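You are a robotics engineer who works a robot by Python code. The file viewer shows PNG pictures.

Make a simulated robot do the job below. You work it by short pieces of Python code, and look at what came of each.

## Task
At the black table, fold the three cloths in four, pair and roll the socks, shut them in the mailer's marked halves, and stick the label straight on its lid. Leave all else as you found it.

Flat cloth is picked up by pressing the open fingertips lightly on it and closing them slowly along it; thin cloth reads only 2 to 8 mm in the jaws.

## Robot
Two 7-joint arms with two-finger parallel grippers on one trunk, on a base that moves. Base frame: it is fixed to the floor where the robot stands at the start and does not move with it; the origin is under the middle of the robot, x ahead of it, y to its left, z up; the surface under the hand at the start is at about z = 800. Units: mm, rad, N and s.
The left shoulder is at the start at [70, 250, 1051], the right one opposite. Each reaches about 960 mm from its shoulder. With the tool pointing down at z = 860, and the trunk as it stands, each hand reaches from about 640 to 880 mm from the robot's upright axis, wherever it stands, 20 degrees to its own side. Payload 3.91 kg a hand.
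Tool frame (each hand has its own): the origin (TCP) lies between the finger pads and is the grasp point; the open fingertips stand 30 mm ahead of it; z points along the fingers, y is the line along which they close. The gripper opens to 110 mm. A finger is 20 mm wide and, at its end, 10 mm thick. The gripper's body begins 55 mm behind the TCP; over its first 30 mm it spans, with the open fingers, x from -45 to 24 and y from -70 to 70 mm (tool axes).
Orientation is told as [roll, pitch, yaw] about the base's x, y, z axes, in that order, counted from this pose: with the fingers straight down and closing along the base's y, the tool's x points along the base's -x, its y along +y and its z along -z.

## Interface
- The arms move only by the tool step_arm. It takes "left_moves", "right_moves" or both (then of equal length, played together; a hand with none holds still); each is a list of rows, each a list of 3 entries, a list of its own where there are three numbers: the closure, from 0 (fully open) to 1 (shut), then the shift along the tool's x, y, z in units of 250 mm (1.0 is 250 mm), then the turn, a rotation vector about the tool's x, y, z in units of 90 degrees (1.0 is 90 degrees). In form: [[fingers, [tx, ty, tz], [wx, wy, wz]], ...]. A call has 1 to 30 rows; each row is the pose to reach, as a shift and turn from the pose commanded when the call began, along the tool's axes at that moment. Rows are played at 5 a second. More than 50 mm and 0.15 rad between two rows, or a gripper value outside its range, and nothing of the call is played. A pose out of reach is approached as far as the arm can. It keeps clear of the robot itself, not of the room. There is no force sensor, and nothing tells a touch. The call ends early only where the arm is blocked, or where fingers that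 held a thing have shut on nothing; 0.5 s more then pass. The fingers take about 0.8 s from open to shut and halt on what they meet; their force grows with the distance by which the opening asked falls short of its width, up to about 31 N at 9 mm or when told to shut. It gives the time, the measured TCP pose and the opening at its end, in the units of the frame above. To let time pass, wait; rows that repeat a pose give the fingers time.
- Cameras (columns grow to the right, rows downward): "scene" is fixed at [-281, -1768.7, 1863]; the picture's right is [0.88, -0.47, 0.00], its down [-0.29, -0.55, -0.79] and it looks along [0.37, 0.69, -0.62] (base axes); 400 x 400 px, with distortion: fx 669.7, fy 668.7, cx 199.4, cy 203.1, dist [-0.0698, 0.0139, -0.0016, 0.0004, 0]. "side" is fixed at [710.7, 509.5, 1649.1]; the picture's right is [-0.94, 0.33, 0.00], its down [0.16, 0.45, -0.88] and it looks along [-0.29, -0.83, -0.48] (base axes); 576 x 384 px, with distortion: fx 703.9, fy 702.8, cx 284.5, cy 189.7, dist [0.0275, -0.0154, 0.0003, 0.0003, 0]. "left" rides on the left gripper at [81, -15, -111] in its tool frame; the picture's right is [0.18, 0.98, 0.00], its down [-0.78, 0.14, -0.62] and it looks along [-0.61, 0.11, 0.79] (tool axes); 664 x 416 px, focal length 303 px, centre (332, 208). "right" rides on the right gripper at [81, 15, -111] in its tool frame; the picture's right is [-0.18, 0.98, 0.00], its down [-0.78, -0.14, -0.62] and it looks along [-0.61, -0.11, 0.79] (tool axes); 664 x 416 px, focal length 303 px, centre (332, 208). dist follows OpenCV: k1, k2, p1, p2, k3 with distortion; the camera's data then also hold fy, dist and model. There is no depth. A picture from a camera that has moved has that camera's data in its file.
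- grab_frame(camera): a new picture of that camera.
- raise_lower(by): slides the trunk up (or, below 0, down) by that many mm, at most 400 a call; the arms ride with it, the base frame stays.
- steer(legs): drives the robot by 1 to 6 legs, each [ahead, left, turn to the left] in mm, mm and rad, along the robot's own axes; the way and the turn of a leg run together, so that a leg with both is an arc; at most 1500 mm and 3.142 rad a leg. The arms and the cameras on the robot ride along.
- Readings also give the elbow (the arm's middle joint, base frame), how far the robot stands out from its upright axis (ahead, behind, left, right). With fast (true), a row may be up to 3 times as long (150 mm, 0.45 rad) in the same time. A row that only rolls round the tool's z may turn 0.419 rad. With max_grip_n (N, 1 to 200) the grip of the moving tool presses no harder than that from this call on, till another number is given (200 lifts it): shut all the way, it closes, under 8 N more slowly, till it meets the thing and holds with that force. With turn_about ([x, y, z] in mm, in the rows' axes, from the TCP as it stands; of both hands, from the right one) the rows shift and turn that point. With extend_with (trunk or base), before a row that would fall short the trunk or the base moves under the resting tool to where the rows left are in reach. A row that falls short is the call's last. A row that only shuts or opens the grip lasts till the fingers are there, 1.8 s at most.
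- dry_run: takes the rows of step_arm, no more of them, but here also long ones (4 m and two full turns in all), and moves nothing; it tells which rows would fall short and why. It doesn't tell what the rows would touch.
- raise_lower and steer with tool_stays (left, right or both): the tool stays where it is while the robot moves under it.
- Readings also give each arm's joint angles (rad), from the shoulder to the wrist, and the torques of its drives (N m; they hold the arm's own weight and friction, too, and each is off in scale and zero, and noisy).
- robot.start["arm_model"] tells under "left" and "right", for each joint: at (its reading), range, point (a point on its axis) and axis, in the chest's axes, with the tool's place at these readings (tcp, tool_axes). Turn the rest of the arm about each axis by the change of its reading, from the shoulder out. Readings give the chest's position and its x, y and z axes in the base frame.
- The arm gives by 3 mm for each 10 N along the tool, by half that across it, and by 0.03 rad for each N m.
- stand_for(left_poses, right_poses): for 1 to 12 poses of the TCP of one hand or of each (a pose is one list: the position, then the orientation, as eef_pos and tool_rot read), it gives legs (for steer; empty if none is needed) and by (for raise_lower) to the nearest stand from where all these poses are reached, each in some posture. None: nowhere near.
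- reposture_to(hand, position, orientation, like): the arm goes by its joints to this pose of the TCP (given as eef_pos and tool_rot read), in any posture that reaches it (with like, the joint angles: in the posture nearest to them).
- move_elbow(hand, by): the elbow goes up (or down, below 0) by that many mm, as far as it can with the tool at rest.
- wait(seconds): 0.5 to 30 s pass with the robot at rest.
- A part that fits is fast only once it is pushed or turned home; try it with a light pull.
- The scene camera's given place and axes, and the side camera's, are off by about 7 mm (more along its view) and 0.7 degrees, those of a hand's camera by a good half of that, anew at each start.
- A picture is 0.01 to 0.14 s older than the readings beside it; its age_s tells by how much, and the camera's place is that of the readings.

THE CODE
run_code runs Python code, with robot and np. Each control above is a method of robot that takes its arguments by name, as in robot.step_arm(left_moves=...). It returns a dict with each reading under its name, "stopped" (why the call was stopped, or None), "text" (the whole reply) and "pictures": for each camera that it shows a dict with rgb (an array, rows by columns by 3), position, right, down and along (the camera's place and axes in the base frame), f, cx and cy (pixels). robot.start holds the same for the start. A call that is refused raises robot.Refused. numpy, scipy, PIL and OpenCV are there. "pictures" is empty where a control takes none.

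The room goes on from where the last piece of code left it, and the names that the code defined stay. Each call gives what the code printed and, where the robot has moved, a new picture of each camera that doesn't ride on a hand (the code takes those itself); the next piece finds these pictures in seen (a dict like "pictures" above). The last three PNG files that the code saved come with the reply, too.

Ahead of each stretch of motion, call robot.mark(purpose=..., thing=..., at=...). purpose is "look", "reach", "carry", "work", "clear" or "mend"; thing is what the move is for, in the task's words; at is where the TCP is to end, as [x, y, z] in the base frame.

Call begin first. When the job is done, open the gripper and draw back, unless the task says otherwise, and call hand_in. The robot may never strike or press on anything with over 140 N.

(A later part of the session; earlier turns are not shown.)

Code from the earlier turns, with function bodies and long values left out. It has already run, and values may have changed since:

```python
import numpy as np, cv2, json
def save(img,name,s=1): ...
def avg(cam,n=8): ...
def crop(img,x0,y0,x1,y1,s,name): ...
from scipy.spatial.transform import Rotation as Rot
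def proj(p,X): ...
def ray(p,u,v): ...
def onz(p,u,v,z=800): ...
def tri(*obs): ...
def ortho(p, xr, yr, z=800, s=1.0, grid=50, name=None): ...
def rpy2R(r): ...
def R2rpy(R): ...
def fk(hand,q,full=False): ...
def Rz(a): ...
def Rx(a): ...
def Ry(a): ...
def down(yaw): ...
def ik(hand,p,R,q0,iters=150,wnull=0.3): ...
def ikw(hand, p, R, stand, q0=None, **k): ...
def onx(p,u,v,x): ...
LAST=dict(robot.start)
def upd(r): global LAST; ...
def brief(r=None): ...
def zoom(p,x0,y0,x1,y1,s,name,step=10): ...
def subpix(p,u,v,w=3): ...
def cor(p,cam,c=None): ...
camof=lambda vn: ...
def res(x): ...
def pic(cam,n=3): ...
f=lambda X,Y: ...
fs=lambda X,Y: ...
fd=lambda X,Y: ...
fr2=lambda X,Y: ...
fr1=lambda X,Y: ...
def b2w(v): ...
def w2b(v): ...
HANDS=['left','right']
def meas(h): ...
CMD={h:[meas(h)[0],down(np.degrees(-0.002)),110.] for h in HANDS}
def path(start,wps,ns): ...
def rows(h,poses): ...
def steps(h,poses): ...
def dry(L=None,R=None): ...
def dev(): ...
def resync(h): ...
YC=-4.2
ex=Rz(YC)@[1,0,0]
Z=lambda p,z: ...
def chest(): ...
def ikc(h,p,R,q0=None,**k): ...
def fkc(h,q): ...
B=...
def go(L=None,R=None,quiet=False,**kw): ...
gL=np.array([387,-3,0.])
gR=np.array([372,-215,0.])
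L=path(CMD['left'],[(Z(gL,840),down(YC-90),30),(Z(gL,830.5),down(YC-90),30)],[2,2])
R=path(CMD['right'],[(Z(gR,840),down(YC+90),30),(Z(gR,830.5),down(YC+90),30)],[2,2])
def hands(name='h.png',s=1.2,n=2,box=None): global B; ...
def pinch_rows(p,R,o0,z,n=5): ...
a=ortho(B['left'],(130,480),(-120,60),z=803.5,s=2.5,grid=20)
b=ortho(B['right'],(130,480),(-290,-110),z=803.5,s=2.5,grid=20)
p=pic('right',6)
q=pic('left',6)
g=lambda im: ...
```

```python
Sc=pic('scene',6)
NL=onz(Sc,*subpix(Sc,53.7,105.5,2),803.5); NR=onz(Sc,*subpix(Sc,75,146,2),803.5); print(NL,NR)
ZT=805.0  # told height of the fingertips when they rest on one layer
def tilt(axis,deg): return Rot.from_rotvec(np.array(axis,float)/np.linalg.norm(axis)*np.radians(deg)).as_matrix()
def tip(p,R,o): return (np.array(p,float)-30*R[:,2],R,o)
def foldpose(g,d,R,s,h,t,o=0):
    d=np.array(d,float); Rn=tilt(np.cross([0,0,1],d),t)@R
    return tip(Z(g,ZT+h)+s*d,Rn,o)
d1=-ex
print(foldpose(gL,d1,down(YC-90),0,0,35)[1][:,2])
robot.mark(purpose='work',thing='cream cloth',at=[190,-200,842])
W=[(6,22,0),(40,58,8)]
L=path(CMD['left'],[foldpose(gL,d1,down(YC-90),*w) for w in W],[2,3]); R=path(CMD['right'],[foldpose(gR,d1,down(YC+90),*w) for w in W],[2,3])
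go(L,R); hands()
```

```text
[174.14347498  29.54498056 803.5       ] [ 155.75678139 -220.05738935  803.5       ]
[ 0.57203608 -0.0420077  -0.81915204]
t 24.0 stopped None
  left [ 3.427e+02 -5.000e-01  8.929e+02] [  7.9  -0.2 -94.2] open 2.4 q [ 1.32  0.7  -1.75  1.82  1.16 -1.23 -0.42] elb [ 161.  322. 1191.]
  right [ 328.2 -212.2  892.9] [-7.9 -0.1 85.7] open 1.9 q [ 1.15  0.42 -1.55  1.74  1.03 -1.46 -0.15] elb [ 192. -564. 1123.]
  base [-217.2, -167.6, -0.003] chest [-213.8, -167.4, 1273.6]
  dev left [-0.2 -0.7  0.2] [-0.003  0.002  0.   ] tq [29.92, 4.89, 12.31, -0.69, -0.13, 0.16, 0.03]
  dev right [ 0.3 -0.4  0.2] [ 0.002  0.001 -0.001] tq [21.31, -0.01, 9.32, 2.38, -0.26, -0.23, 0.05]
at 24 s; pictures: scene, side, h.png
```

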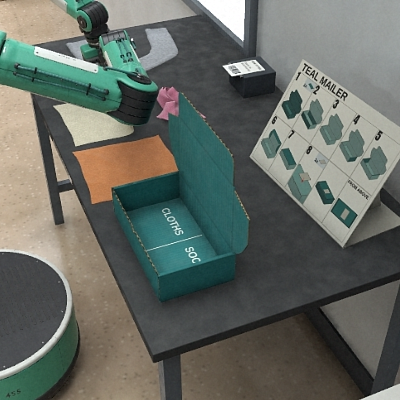

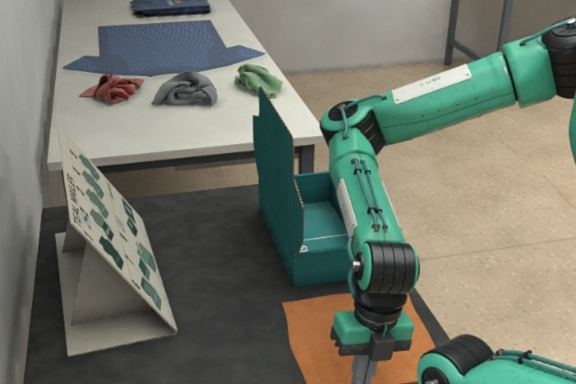

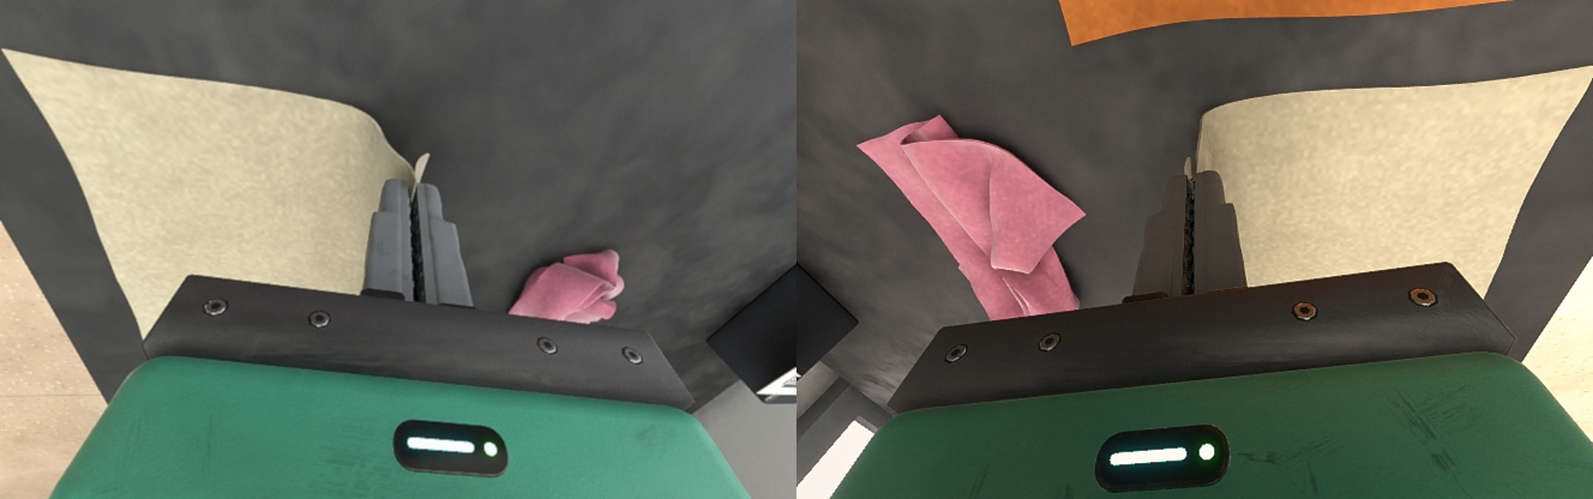

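```python
def section(p,o,d,sr,hr,sc=4,name=None,grid=10):
    # picture of the vertical plane through o along d ; right = +d, up = z
    ss=np.arange(sr[0],sr[1],1/sc); hh=np.arange(hr[1],hr[0],-1/sc)
    Hh,Ss=np.meshgrid(hh,ss,indexing='ij')
    X=np.array([o[0],o[1],0.])+Ss[...,None]*np.array(d)+Hh[...,None]*np.array([0,0,1.])
    uv=proj(p,X).astype(np.float32); im=cv2.remap(p['rgb'],uv[...,0],uv[...,1],cv2.INTER_CUBIC); ov=im.copy()
    for s in range(int(np.ceil(sr[0]/grid))*grid,int(sr[1]),grid):
        c=int((s-sr[0])*sc); cv2.line(ov,(c,0),(c,im.shape[0]),(255,0,0),1)
    for h in range(int(np.ceil(hr[0]/grid))*grid,int(hr[1]),grid):
        r=int((hr[1]-h)*sc); cv2.line(ov,(0,r),(im.shape[1],r),(255,0,0),1)
    im=cv2.addWeighted(ov,0.25,im,0.75,0)
    for s in range(int(np.ceil(sr[0]/grid))*grid,int(sr[1]),grid):
        if s%(2*grid)==0: cv2.putText(im,str(s),(int((s-sr[0])*sc)+2,12),0,0.4,(0,255,255),1,cv2.LINE_AA)
    for h in range(int(np.ceil(hr[0]/grid))*grid,int(hr[1]),grid): cv2.putText(im,str(h),(2,int((hr[1]-h)*sc)-2),0,0.4,(0,255,255),1,cv2.LINE_AA)
    if name: save(im,name)
    return im
W=[(91,77,18),(140,54,28),(176,16,35)]
L=path(CMD['left'],[foldpose(gL,d1,down(YC-90),*w) for w in W],[3,3,3]); R=path(CMD['right'],[foldpose(gR,d1,down(YC+90),*w) for w in W],[3,3,3])
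r=dry(L,R)
if 'every row' in r['text']:
    go(L,R); hands()
    a=ortho(B['left'],(110,330),(-120,80),z=806,s=3.5,grid=10); b=ortho(B['right'],(110,330),(-280,-80),z=806,s=3.5,grid=10)
    save(np.hstack([a,b]),'o.png')
    zoom(pic('scene',4),20,60,190,190,6,'z2.png')
```

```text
L 9 (np.float64(21.6), np.float64(0.058))
R 9 (np.float64(21.6), np.float64(0.058))
every row is in reach
t 26.5 stopped None
  left [194.3  10.3 845.6] [ 34.8   0.  -94.4] open 2.4 q [ 1.02  0.85 -1.93  2.27  0.13 -1.32  0.15] elb [  87.  369. 1123.]
  right [ 179.2 -201.2  846.1] [-34.6   0.1  85.8] open 1.7 q [ 1.    0.37 -1.89  2.12  0.27 -1.69  0.39] elb [ 166. -546. 1062.]
  base [-217.1, -167.6, -0.003] chest [-214.4, -167.2, 1273.7]
  dev left [-0.  -0.9  0. ] [ 0.     0.004 -0.004] tq [20.87, 9.29, 8.8, 2.75, -0.31, -0.16, 0.1]
  dev right [-0.1 -0.4  0.5] [-0.     0.007 -0.   ] tq [16.03, 0.05, 6.75, 5.2, -0.46, -0.5, 0.1]
at 26 s; pictures: scene, side, h.png, o.png, z2.png
```

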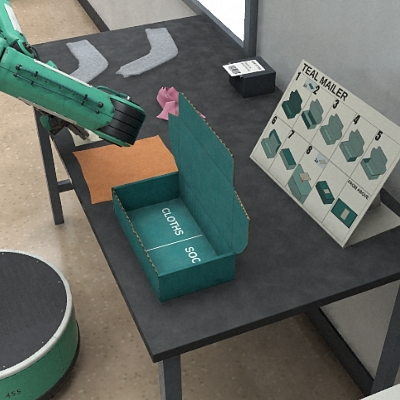

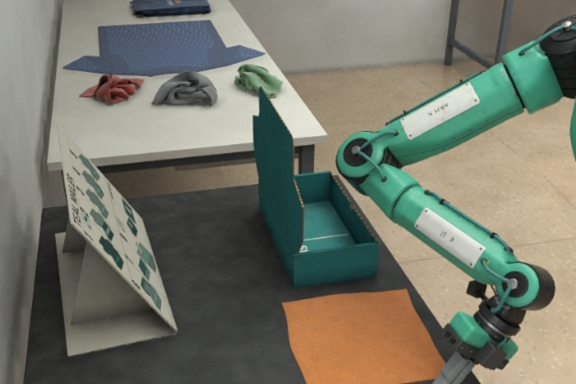

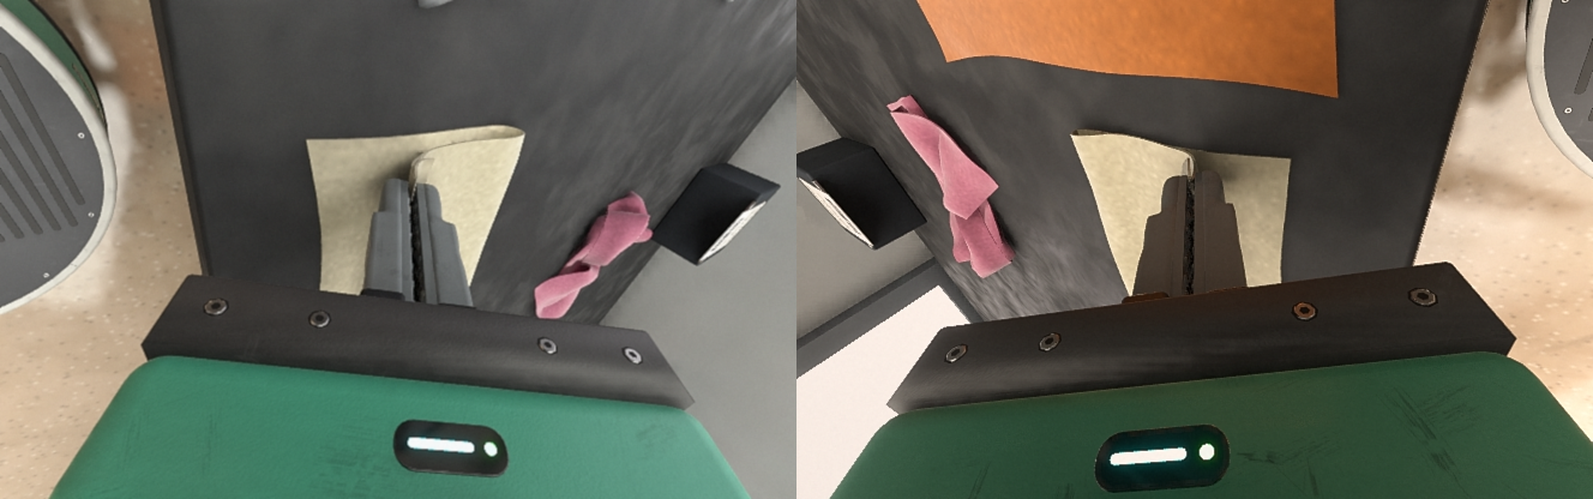

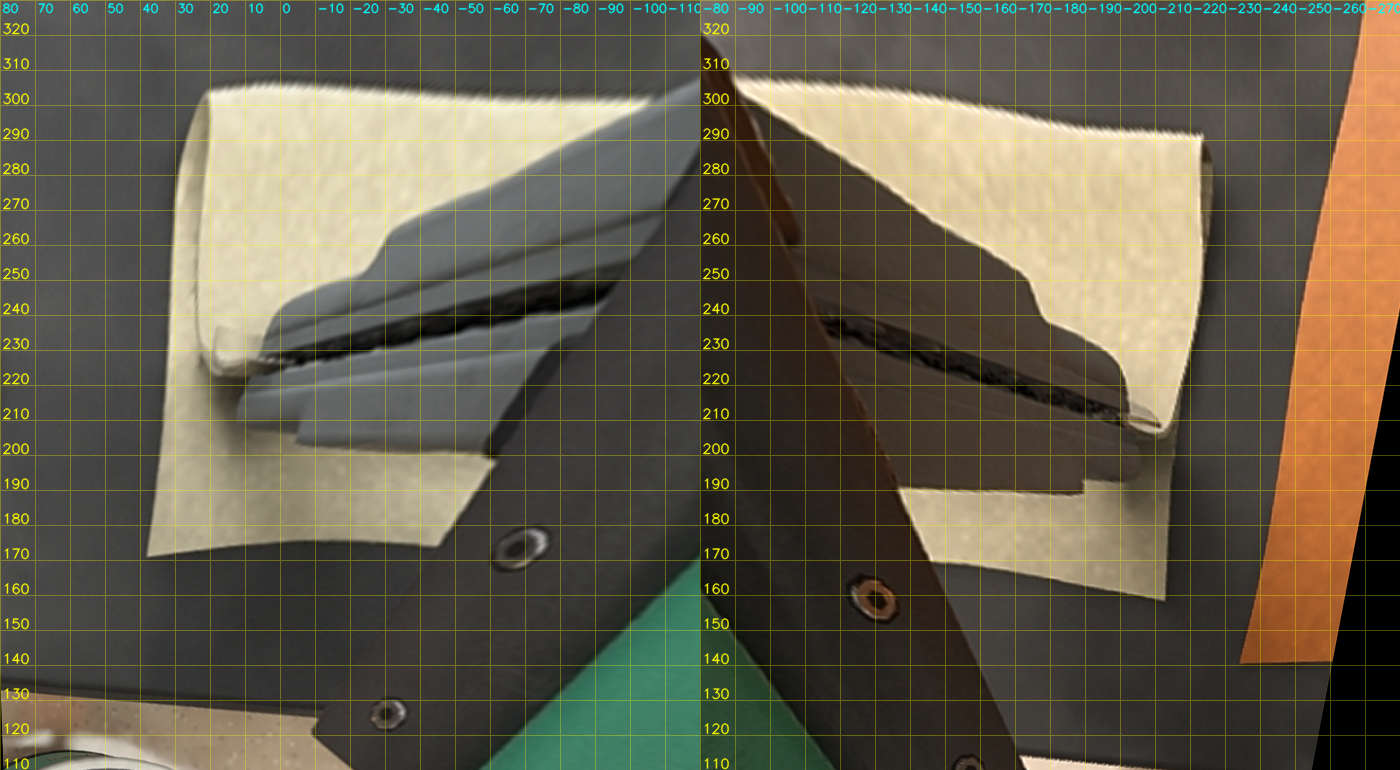

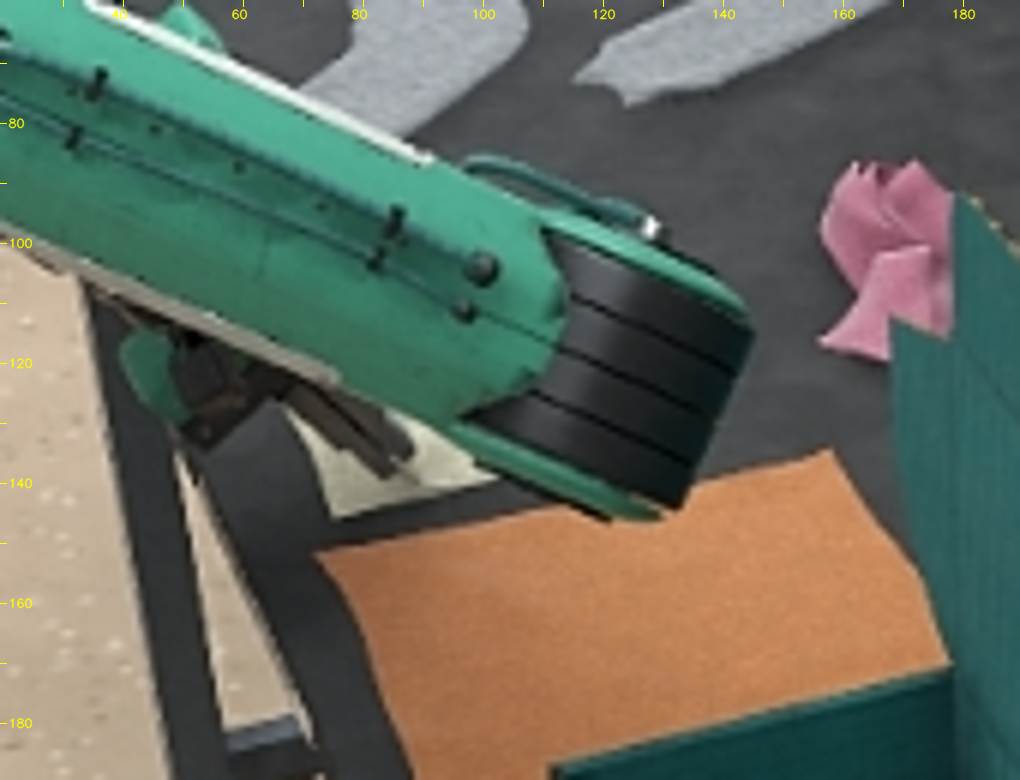

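```python
gL2=gL+[0,2,0]
L=path(CMD['left'],[foldpose(gL2,d1,down(YC-90),182,13,35,0),foldpose(gL2,d1,down(YC-90),183,14,35,22)],[1,2])
R=path(CMD['right'],[foldpose(gR,d1,down(YC+90),186,13,35,0),foldpose(gR,d1,down(YC+90),187,14,35,22)],[1,2])
go(L,R,quiet=True); hands('h0.png',s=2.5,box=(180,60,480,260))
robot.mark(purpose='clear',thing='cream cloth',at=[140,-200,900])
L=path(CMD['left'],[foldpose(gL2,d1,down(YC-90),210,28,33,24),foldpose(gL2,d1,down(YC-90),205,75,20,30)],[2,3])
R=path(CMD['right'],[foldpose(gR,d1,down(YC+90),214,28,33,24),foldpose(gR,d1,down(YC+90),205,75,20,30)],[2,3])
go(L,R); hands()
a=ortho(B['left'],(110,330),(-120,80),z=806,s=3.5,grid=10); b=ortho(B['right'],(110,330),(-280,-80),z=806,s=3.5,grid=10)
save(np.hstack([a,b]),'o.png')
```

```text
t 34.0 stopped None
  left [172.3  14.5 908.5] [ 19.7  -0.3 -94.4] open 30.3 q [ 1.19  0.89 -1.84  2.4   0.63 -1.37  0.02] elb [  97.  381. 1170.]
  right [ 157.5 -199.4  909. ] [-20.1   0.   86. ] open 30.4 q [ 1.04  0.4  -1.69  2.23  0.65 -1.74  0.31] elb [ 175. -556. 1081.]
  base [-217.1, -167.6, -0.003] chest [-214.8, -167.2, 1272.8]
  dev left [-0.  -0.3  0.3] [-0.005  0.005 -0.004] tq [20.72, 7.84, 9.16, 1.96, -0.34, 0.29, 0.07]
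  dev right [ 0.2 -0.2  0.8] [-0.    -0.002  0.004] tq [16.02, -0.93, 7.09, 4.56, -0.52, -0.16, 0.09]
at 34 s; pictures: scene, side, h0.png, h.png, o.png
```

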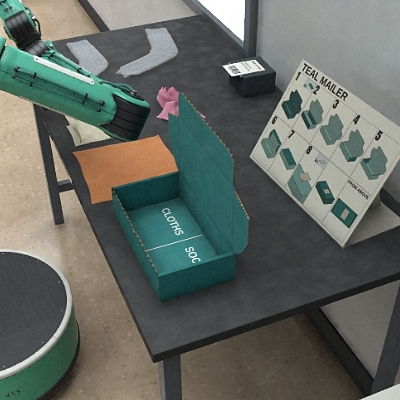

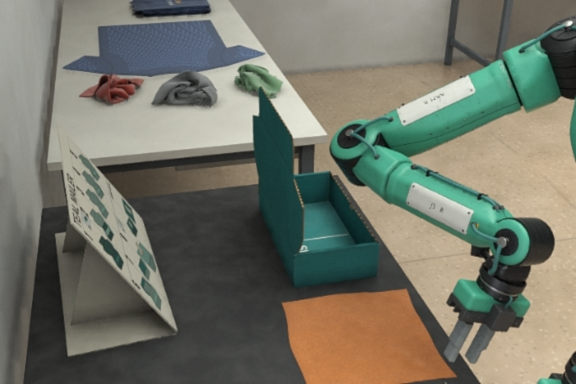

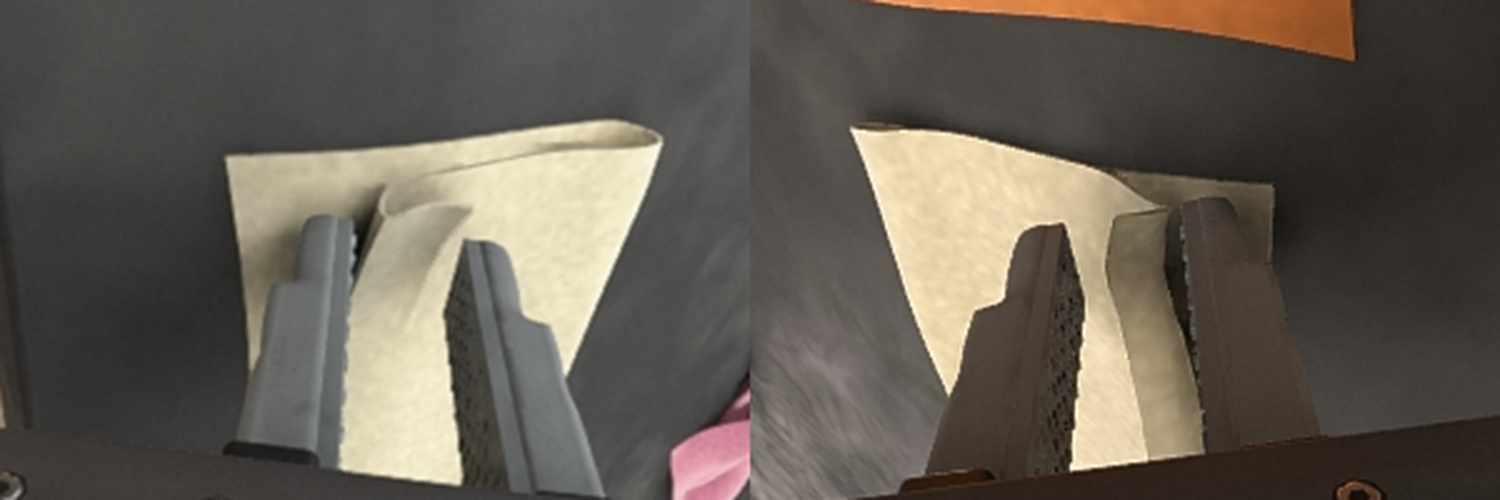

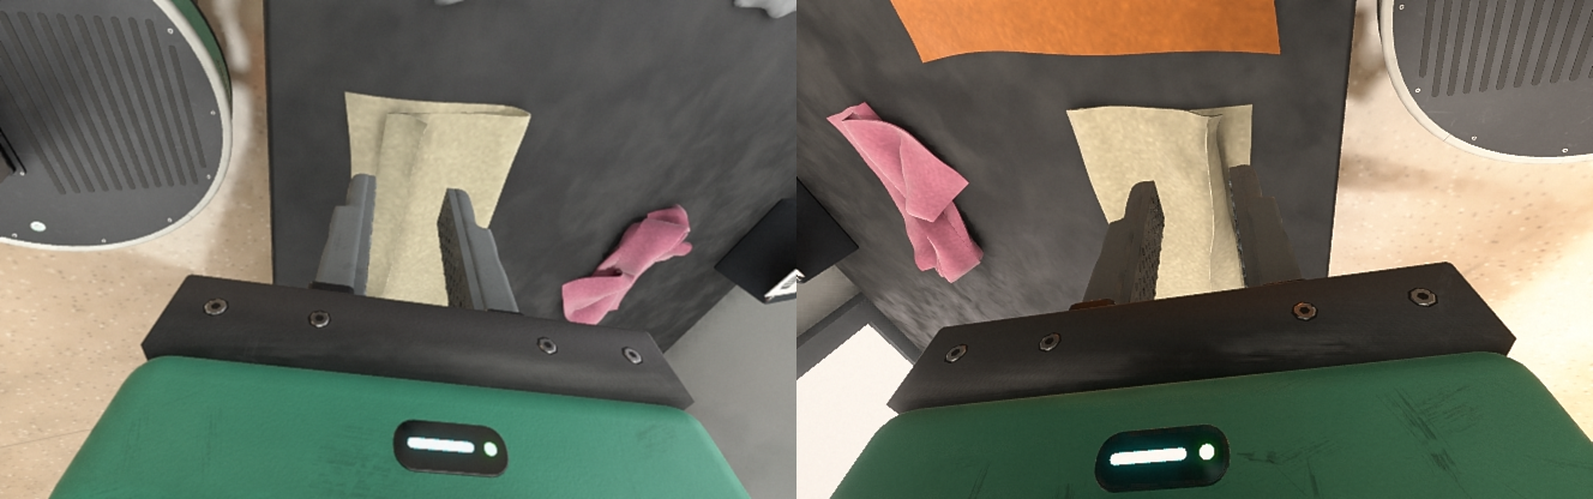

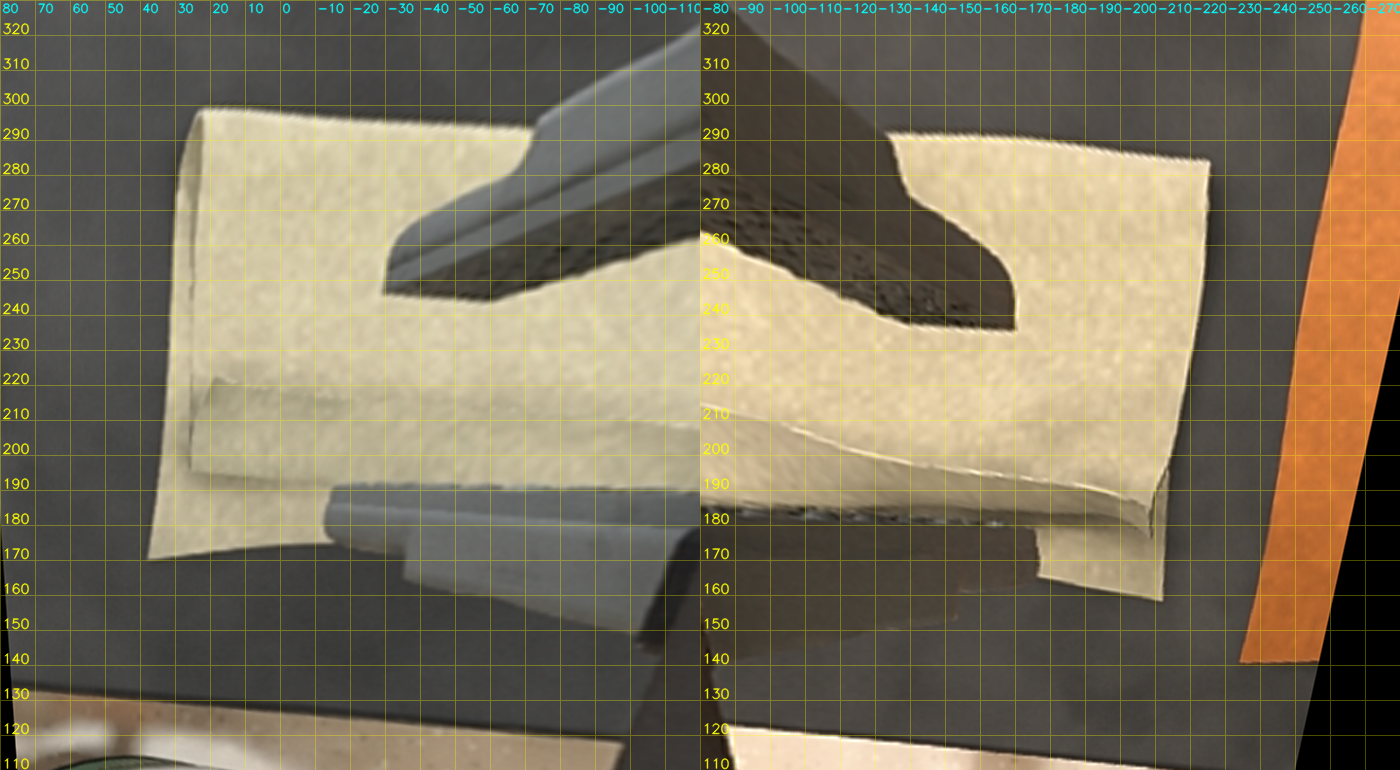

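```python
p=pic('right',6); q=pic('left',6)
def enh(im,lo=90,hi=255): return np.clip((im.astype(float)-lo)/(hi-lo)*255,0,255).astype(np.uint8)
save(np.hstack([enh(q['rgb'][65:260,275:450],110,235),enh(p['rgb'][65:260,215:400])]),'z.png',4.5)
```

```text
at 34 s; pictures: z.png
```

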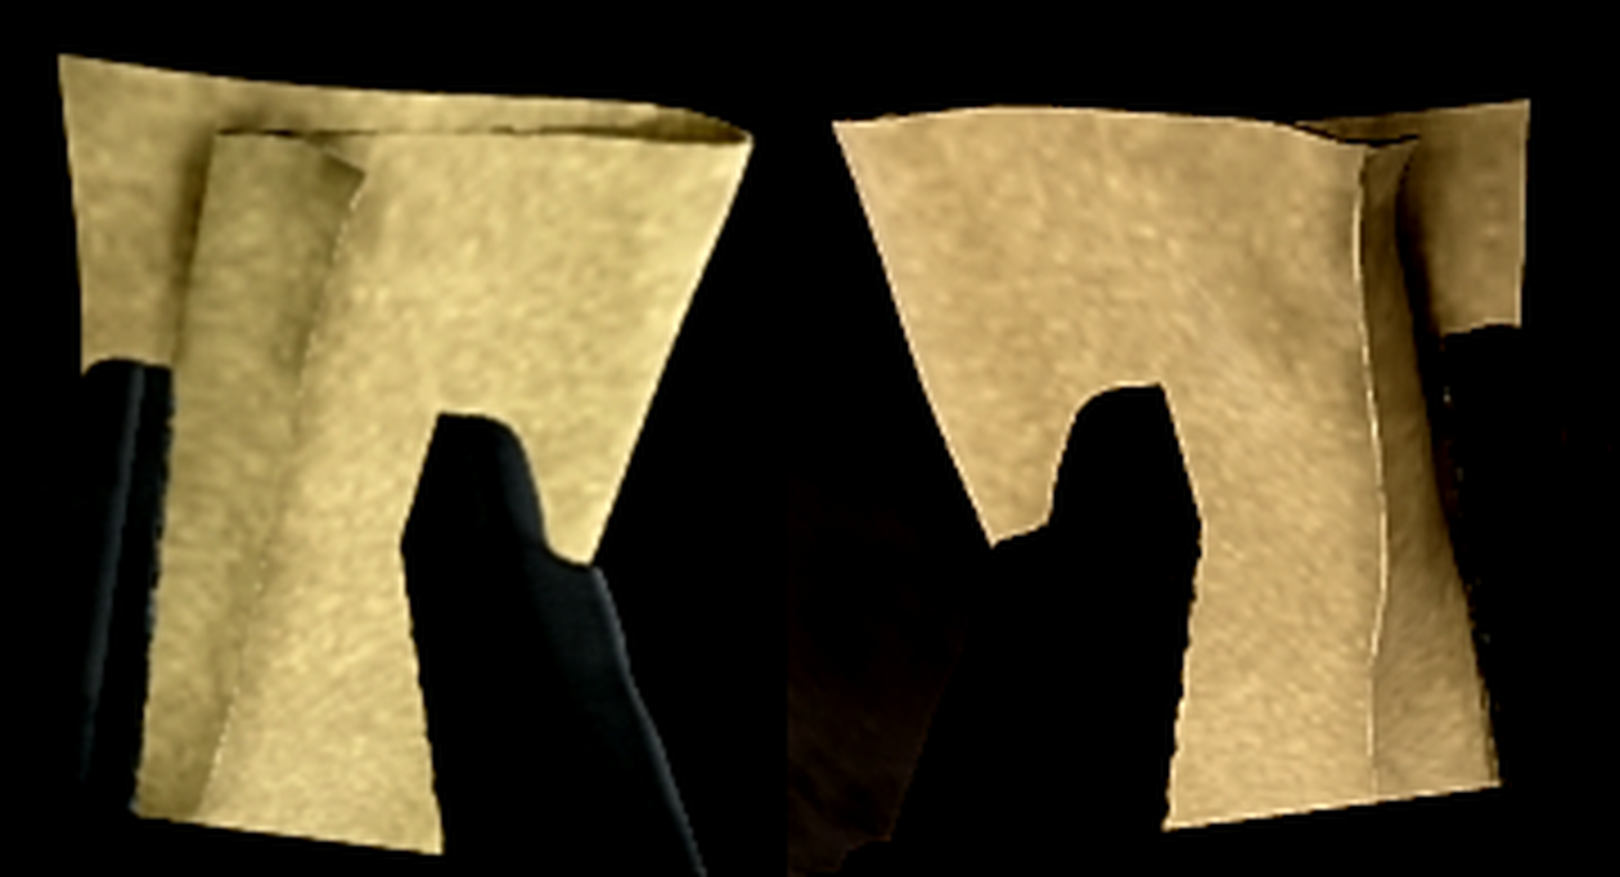

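```python
def ploughpose(E,d,R,t,w):
    # E: lower inner edge of the trailing finger; d: stroke direction; t>0 fingers lean into the stroke
    d=np.array(d,float); Rn=tilt(np.cross([0,0,1],d),-t)@R
    yb=Rn[:,1]*(-np.sign(Rn[:,1]@d))
    return (np.array(E,float)-30*Rn[:,2]-w/2*yb,Rn,w)
robot.mark(purpose='mend',thing='cream cloth',at=[135,-188,850])
EL=np.array([234,3,0.]); ER=np.array([208,-191,0.])
def stroke(h,E,R,n):
    return path(CMD[h],[ploughpose(Z(E,832)-4*d1,d1,R,15,50),ploughpose(Z(E,811.5),d1,R,15,50),ploughpose(Z(E,811)+0.55*n*d1,d1,R,15,50),ploughpose(Z(E,810)+n*d1,d1,R,12,50),ploughpose(Z(E,860)+(n+8)*d1,d1,R,5,50)],[5,2,4,3,3])
L=stroke('left',EL,down(YC-90),70); R=stroke('right',ER,down(YC+90),58)
r=dry(L,R)
if 'every row' in r['text']:
    go(L[:7],R[:7]); hands('h0.png',s=2.5,box=(180,60,480,260))
```

```text
L 17 (np.float64(23.1), np.float64(0.122))
R 17 (np.float64(23.2), np.float64(0.122))
every row is in reach
t 35.9 stopped None
  left [217.4   3.6 846.4] [-15.1  -0.1 -94.2] open 50.3 q [ 1.22  0.71 -1.8   1.89  1.4  -1.34 -0.43] elb [ 148.  328. 1161.]
  right [ 191.5 -190.6  846.6] [15.2  0.3 86. ] open 50.3 q [ 0.97  0.4  -1.52  1.81  1.25 -1.55 -0.1 ] elb [ 162. -555. 1061.]
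  base [-217.1, -167.6, -0.003] chest [-213.8, -167.3, 1272.0]
  dev left [-0.3 -0.6 -0.5] [-0.002  0.001  0.   ] tq [27.25, 5.59, 11.55, 1.03, 0.14, 0.08, 0.14]
  dev right [-0.2 -0.8 -0.3] [-0.005  0.005  0.003] tq [19.16, -0.08, 7.96, 4.53, 0.12, -0.01, 0.23]
at 36 s; pictures: scene, side, h0.png
```

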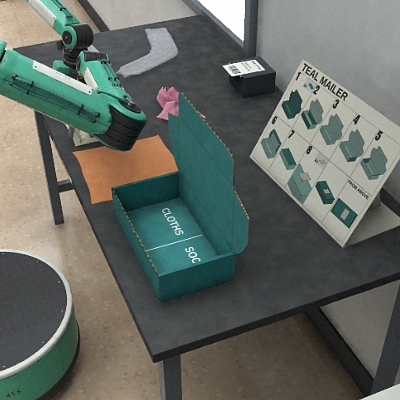

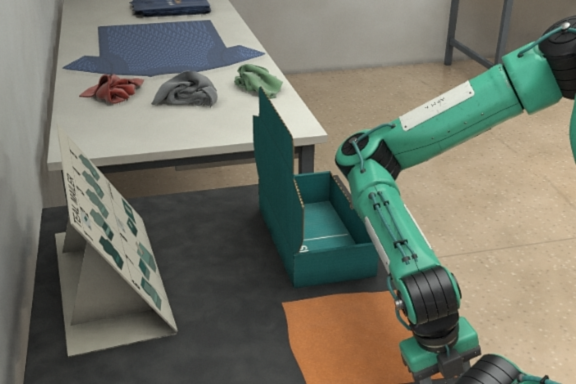

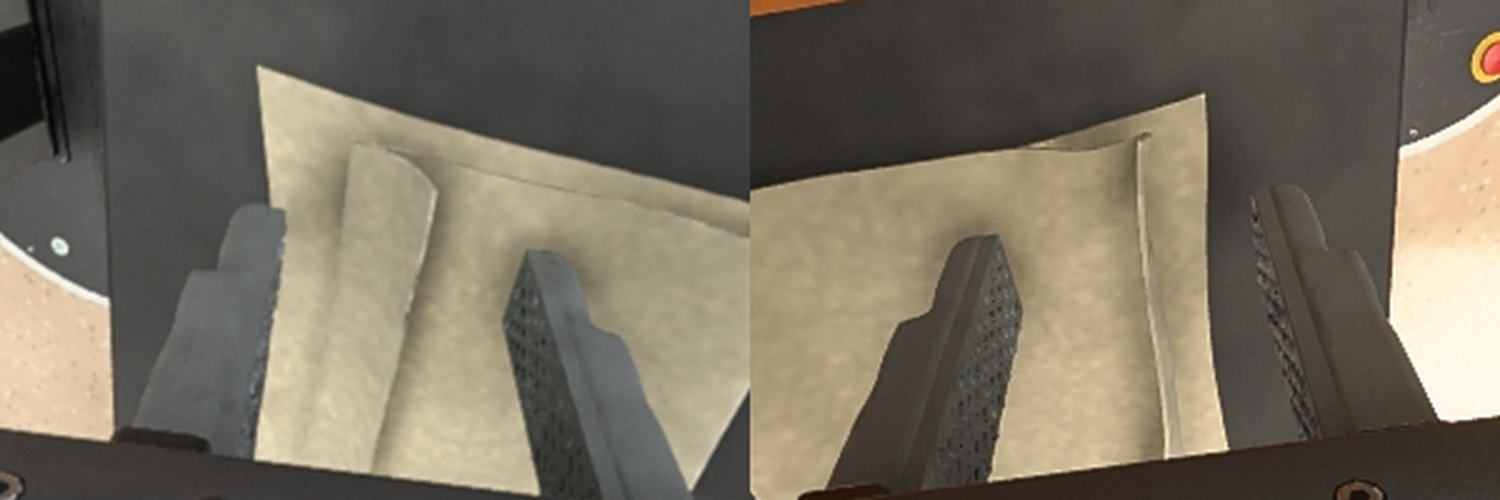

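```python
go(L[7:],R[7:]); hands()
a=ortho(B['left'],(110,330),(-120,80),z=806,s=3.5,grid=10); b=ortho(B['right'],(110,330),(-280,-80),z=806,s=3.5,grid=10)
save(np.hstack([a,b]),'o.png')
```

```text
t 38.4 stopped None
  left [134.3  10.4 891.8] [ -4.8  -0.1 -94.3] open 50.3 q [ 1.23  0.84 -1.84  2.28  1.13 -1.35 -0.13] elb [ 116.  366. 1175.]
  right [ 120.3 -185.4  892.2] [ 5.   0.2 85.7] open 50.3 q [ 0.97  0.4  -1.57  2.12  1.06 -1.65  0.2 ] elb [ 162. -555. 1061.]
  base [-217.1, -167.6, -0.003] chest [-213.9, -167.2, 1273.1]
  dev left [ 0.3  0.1 -0.3] [-0.002 -0.003 -0.002] tq [22.16, 5.66, 9.85, 1.41, 0.21, 0.18, 0.13]
  dev right [ 0.4 -0.9  0.1] [-0.003 -0.    -0.001] tq [16.74, -0.33, 7.38, 4.78, 0.07, -0.07, 0.14]
at 38 s; pictures: scene, side, h.png, o.png
```

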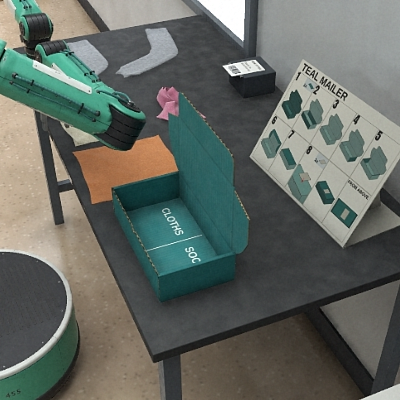

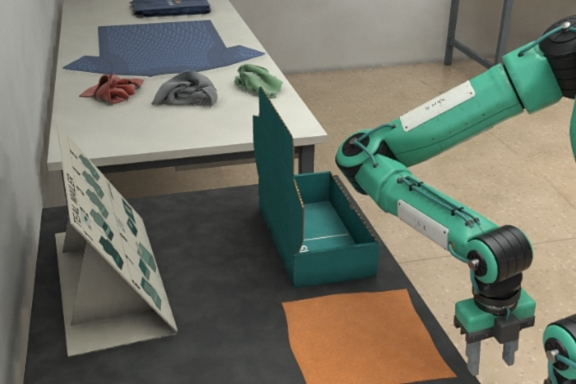

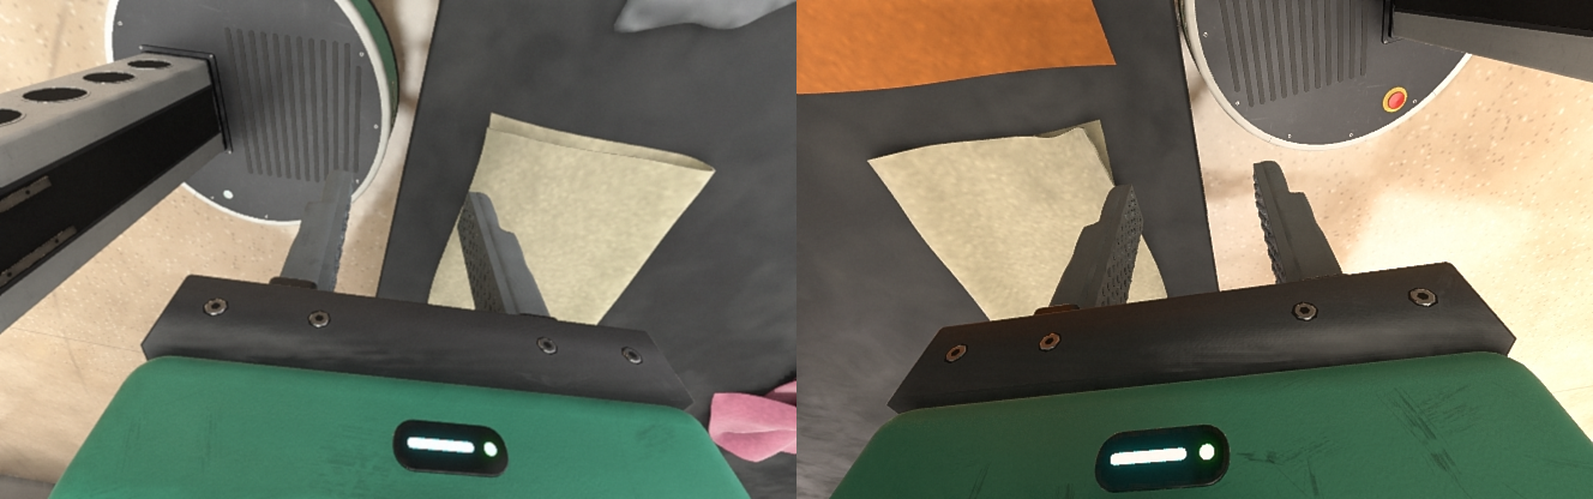

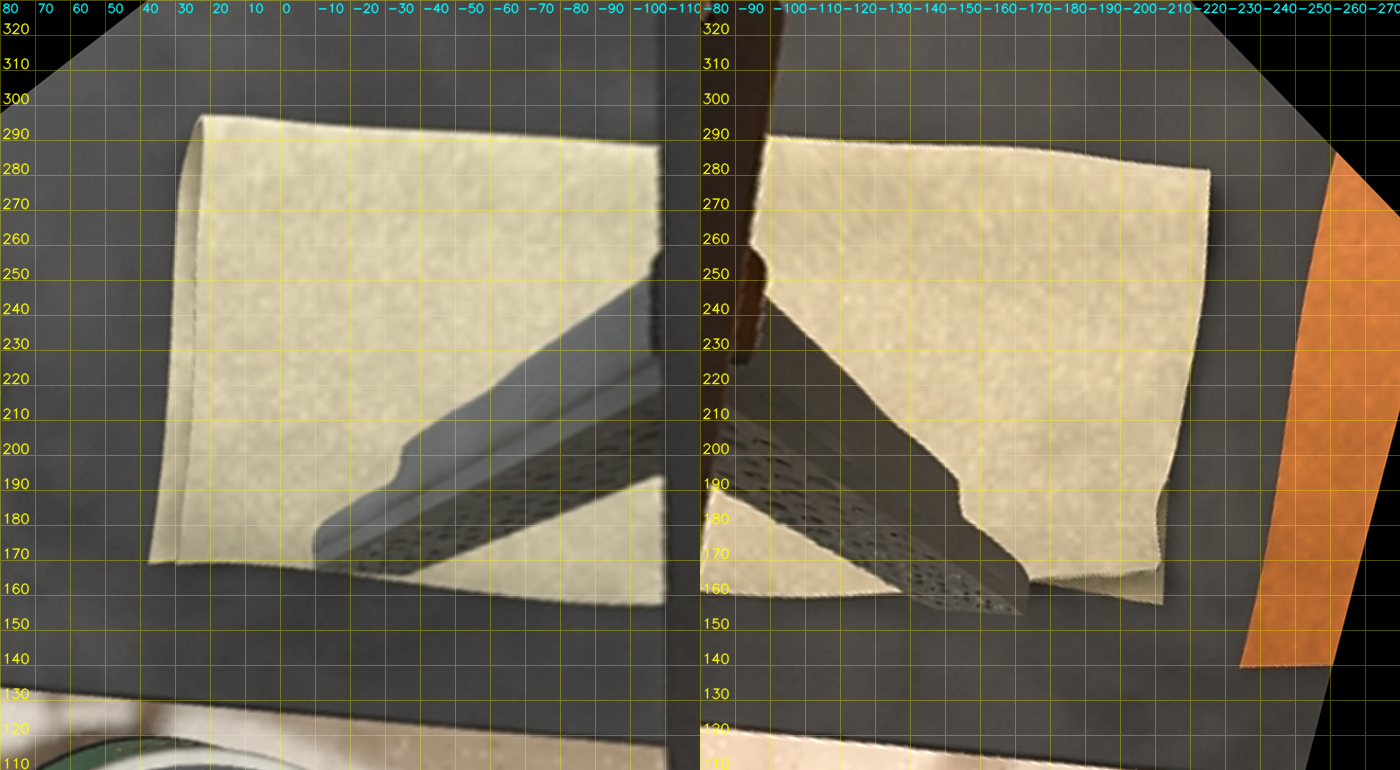

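```python
c2=np.array([223,-95,0.]); Y2=-3.6
robot.mark(purpose='reach',thing='cream cloth',at=Z(c2,834).tolist())
L=path(CMD['left'],[([200,120,930],tilt([1,0,0],-8)@down(-94),30),([225,150,935],tilt([1,0,0],-12)@down(-94),30)],[6,8])
R=path(CMD['right'],[(Z(c2,862),down(Y2),44),(Z(c2,834),down(Y2),44)],[11,3])
r=dry(L,R)
if 'every row' in r['text']:
    go(L,R); hands()
```

```text
L 14 (np.float64(29.4), np.float64(0.028))
R 14 (np.float64(21.5), np.float64(0.142))
every row is in reach
t 42.4 stopped None
  left [224.7 149.4 934.4] [  1.  -12.2 -94.1] open 30.3 q [ 1.31  1.25 -1.72  2.12  1.43 -1.11 -0.78] elb [ -10.  455. 1234.]
  right [222.7 -95.7 834.1] [-0.3  0.  -3.3] open 44.4 q [ 0.78  0.14 -1.35  1.66  0.8  -1.7   1.44] elb [ 136. -456.  995.]
  base [-217.1, -167.6, -0.003] chest [-214.5, -165.9, 1273.4]
  dev left [-0.3 -0.6 -0.6] [-0.004 -0.003 -0.   ] tq [18.74, 8.01, 11.89, -0.2, 0.04, 0.28, 0.15]
  dev right [-0.3 -0.7  0.1] [-0.005  0.     0.005] tq [16.85, -3.55, 6.6, 5.16, -0.1, -0.07, 0.08]
at 42 s; pictures: scene, side, h.png
```

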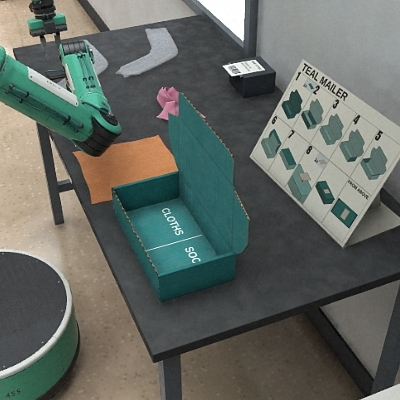

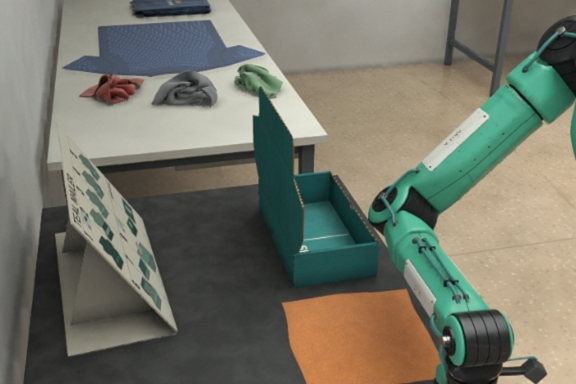

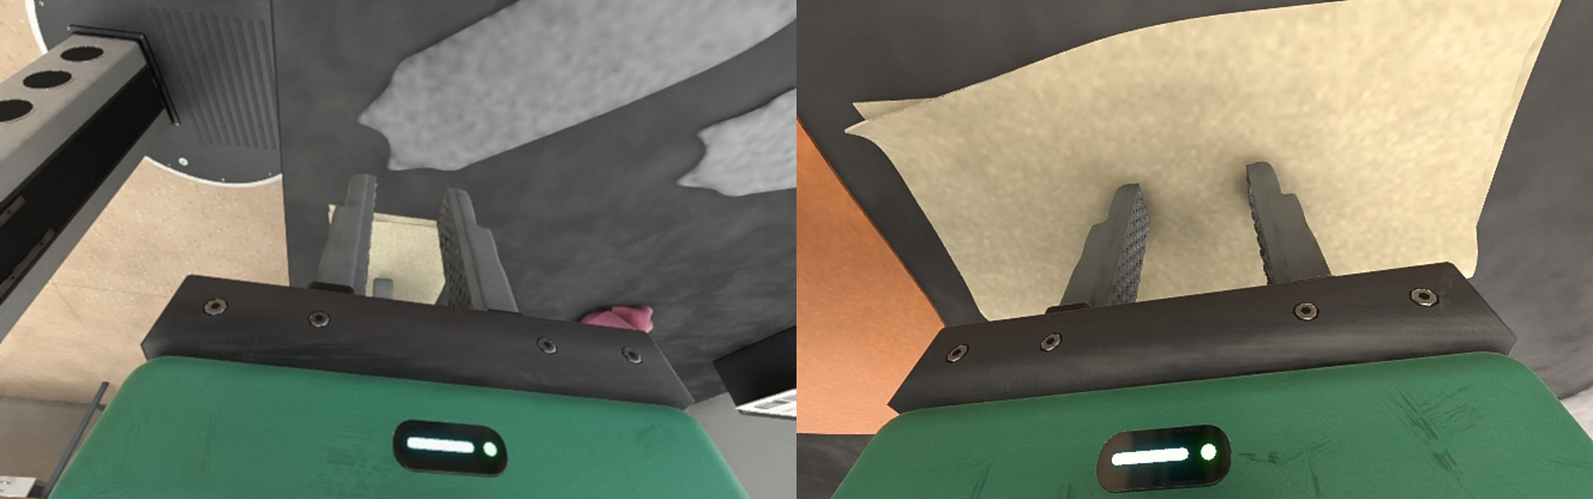

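```python
a=ortho(B['right'],(140,320),(-240,60),z=806,s=4,grid=10,name='o.png')
go(R=[(Z(c2,830),down(Y2),44)]); hands()
```

```text
t 42.9 stopped None
  left [224.5 149.  934.7] [  1.  -12.2 -94.1] open 30.3 q [ 1.31  1.25 -1.72  2.12  1.43 -1.11 -0.78] elb [  -9.  455. 1234.]
  right [222.8 -95.6 833.8] [-0.2  0.  -3.3] open 44.4 q [ 0.78  0.14 -1.35  1.66  0.8  -1.69  1.44] elb [ 136. -456.  995.]
  base [-217.1, -167.6, -0.003] chest [-215.4, -166.1, 1273.6]
  dev left [-0.5 -1.  -0.3] [-0.004 -0.003 -0.   ] tq [18.87, 8.0, 10.93, -0.66, 0.12, 0.46, 0.08]
  dev right [-0.2 -0.6  3.8] [-0.003  0.     0.005] tq [15.59, -2.74, 5.14, 3.25, -0.17, 0.02, 0.13]
at 43 s; pictures: scene, side, o.png, h.png
```

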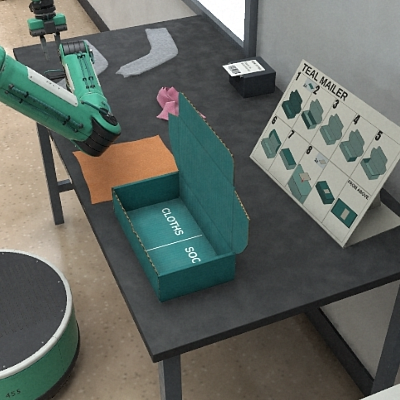

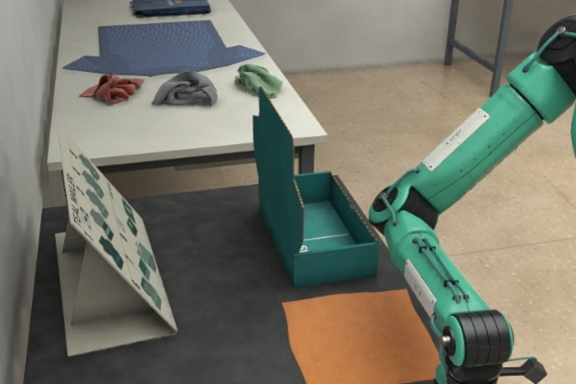

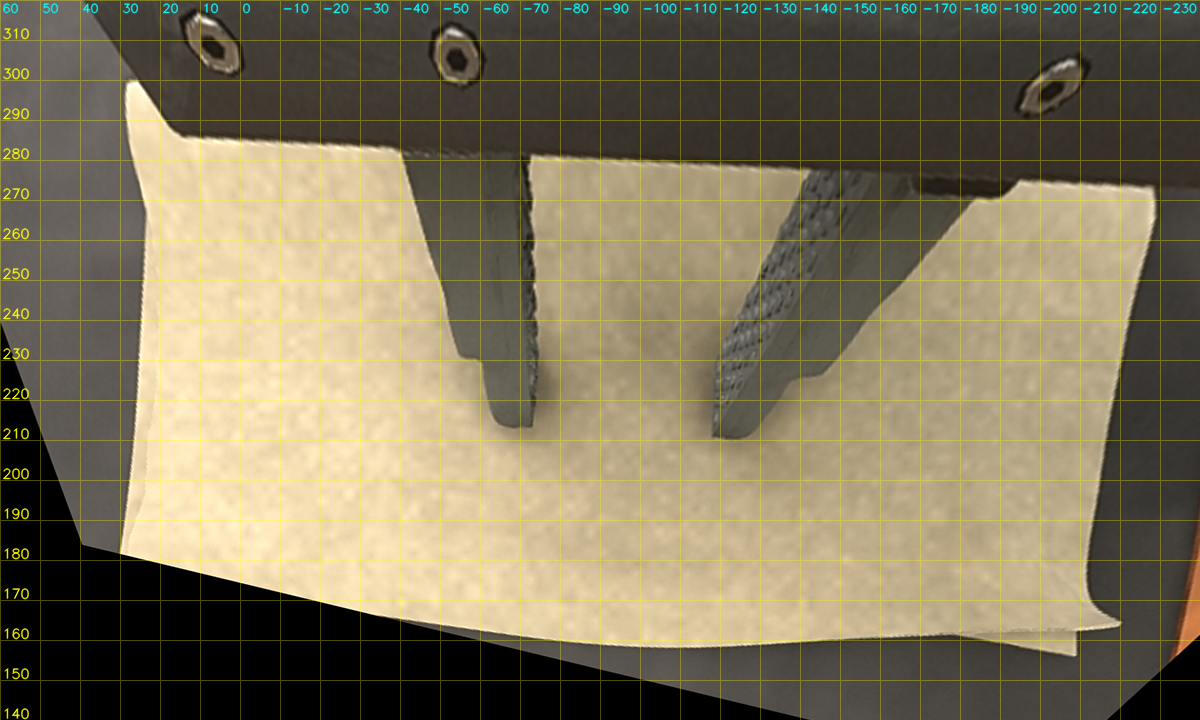

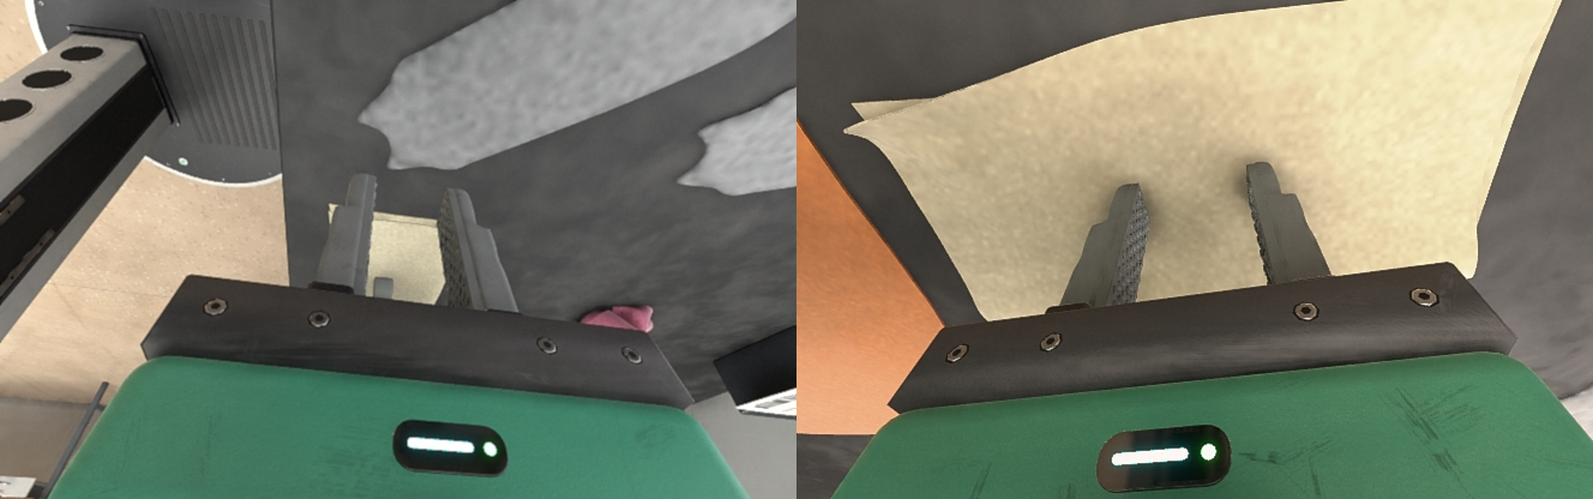

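```python
robot.mark(purpose='work',thing='cream cloth',at=Z(c2,975).tolist())
def pinch_rows(p,R,o0,z0,z1,n=7):
    return [(Z(p,z0+(z1-z0)*(i+1)/n),R,max(0,o0*(1-(i+1)/n))) for i in range(n)]+[(Z(p,z1+0.3),R,0),(Z(p,z1+0.6),R,0)]
go(R=pinch_rows(c2,down(Y2),44,830,831.3,7)); hands('h0.png')
print(LAST['right_opening'])
```

```text
t 46.3 stopped None
  left [225.  149.3 934.3] [  1.  -12.2 -94.1] open 30.3 q [ 1.31  1.25 -1.72  2.12  1.43 -1.11 -0.78] elb [  -9.  455. 1234.]
  right [223.2 -95.8 833.9] [-0.2 -0.1 -3.8] open 8.8 q [ 0.78  0.14 -1.35  1.66  0.79 -1.7   1.45] elb [ 136. -456.  994.]
  base [-217.2, -167.6, -0.003] chest [-214.9, -166.2, 1273.3]
  dev left [ 0.  -0.7 -0.7] [-0.004 -0.003 -0.   ] tq [19.58, 7.63, 11.58, -0.19, 0.18, 0.26, 0.1]
  dev right [ 0.2 -0.8  2. ] [-0.003 -0.001 -0.003] tq [16.03, -2.29, 6.16, 4.85, -0.23, -0.17, 0.16]
8.8
at 46 s; pictures: scene, side, h0.png
```

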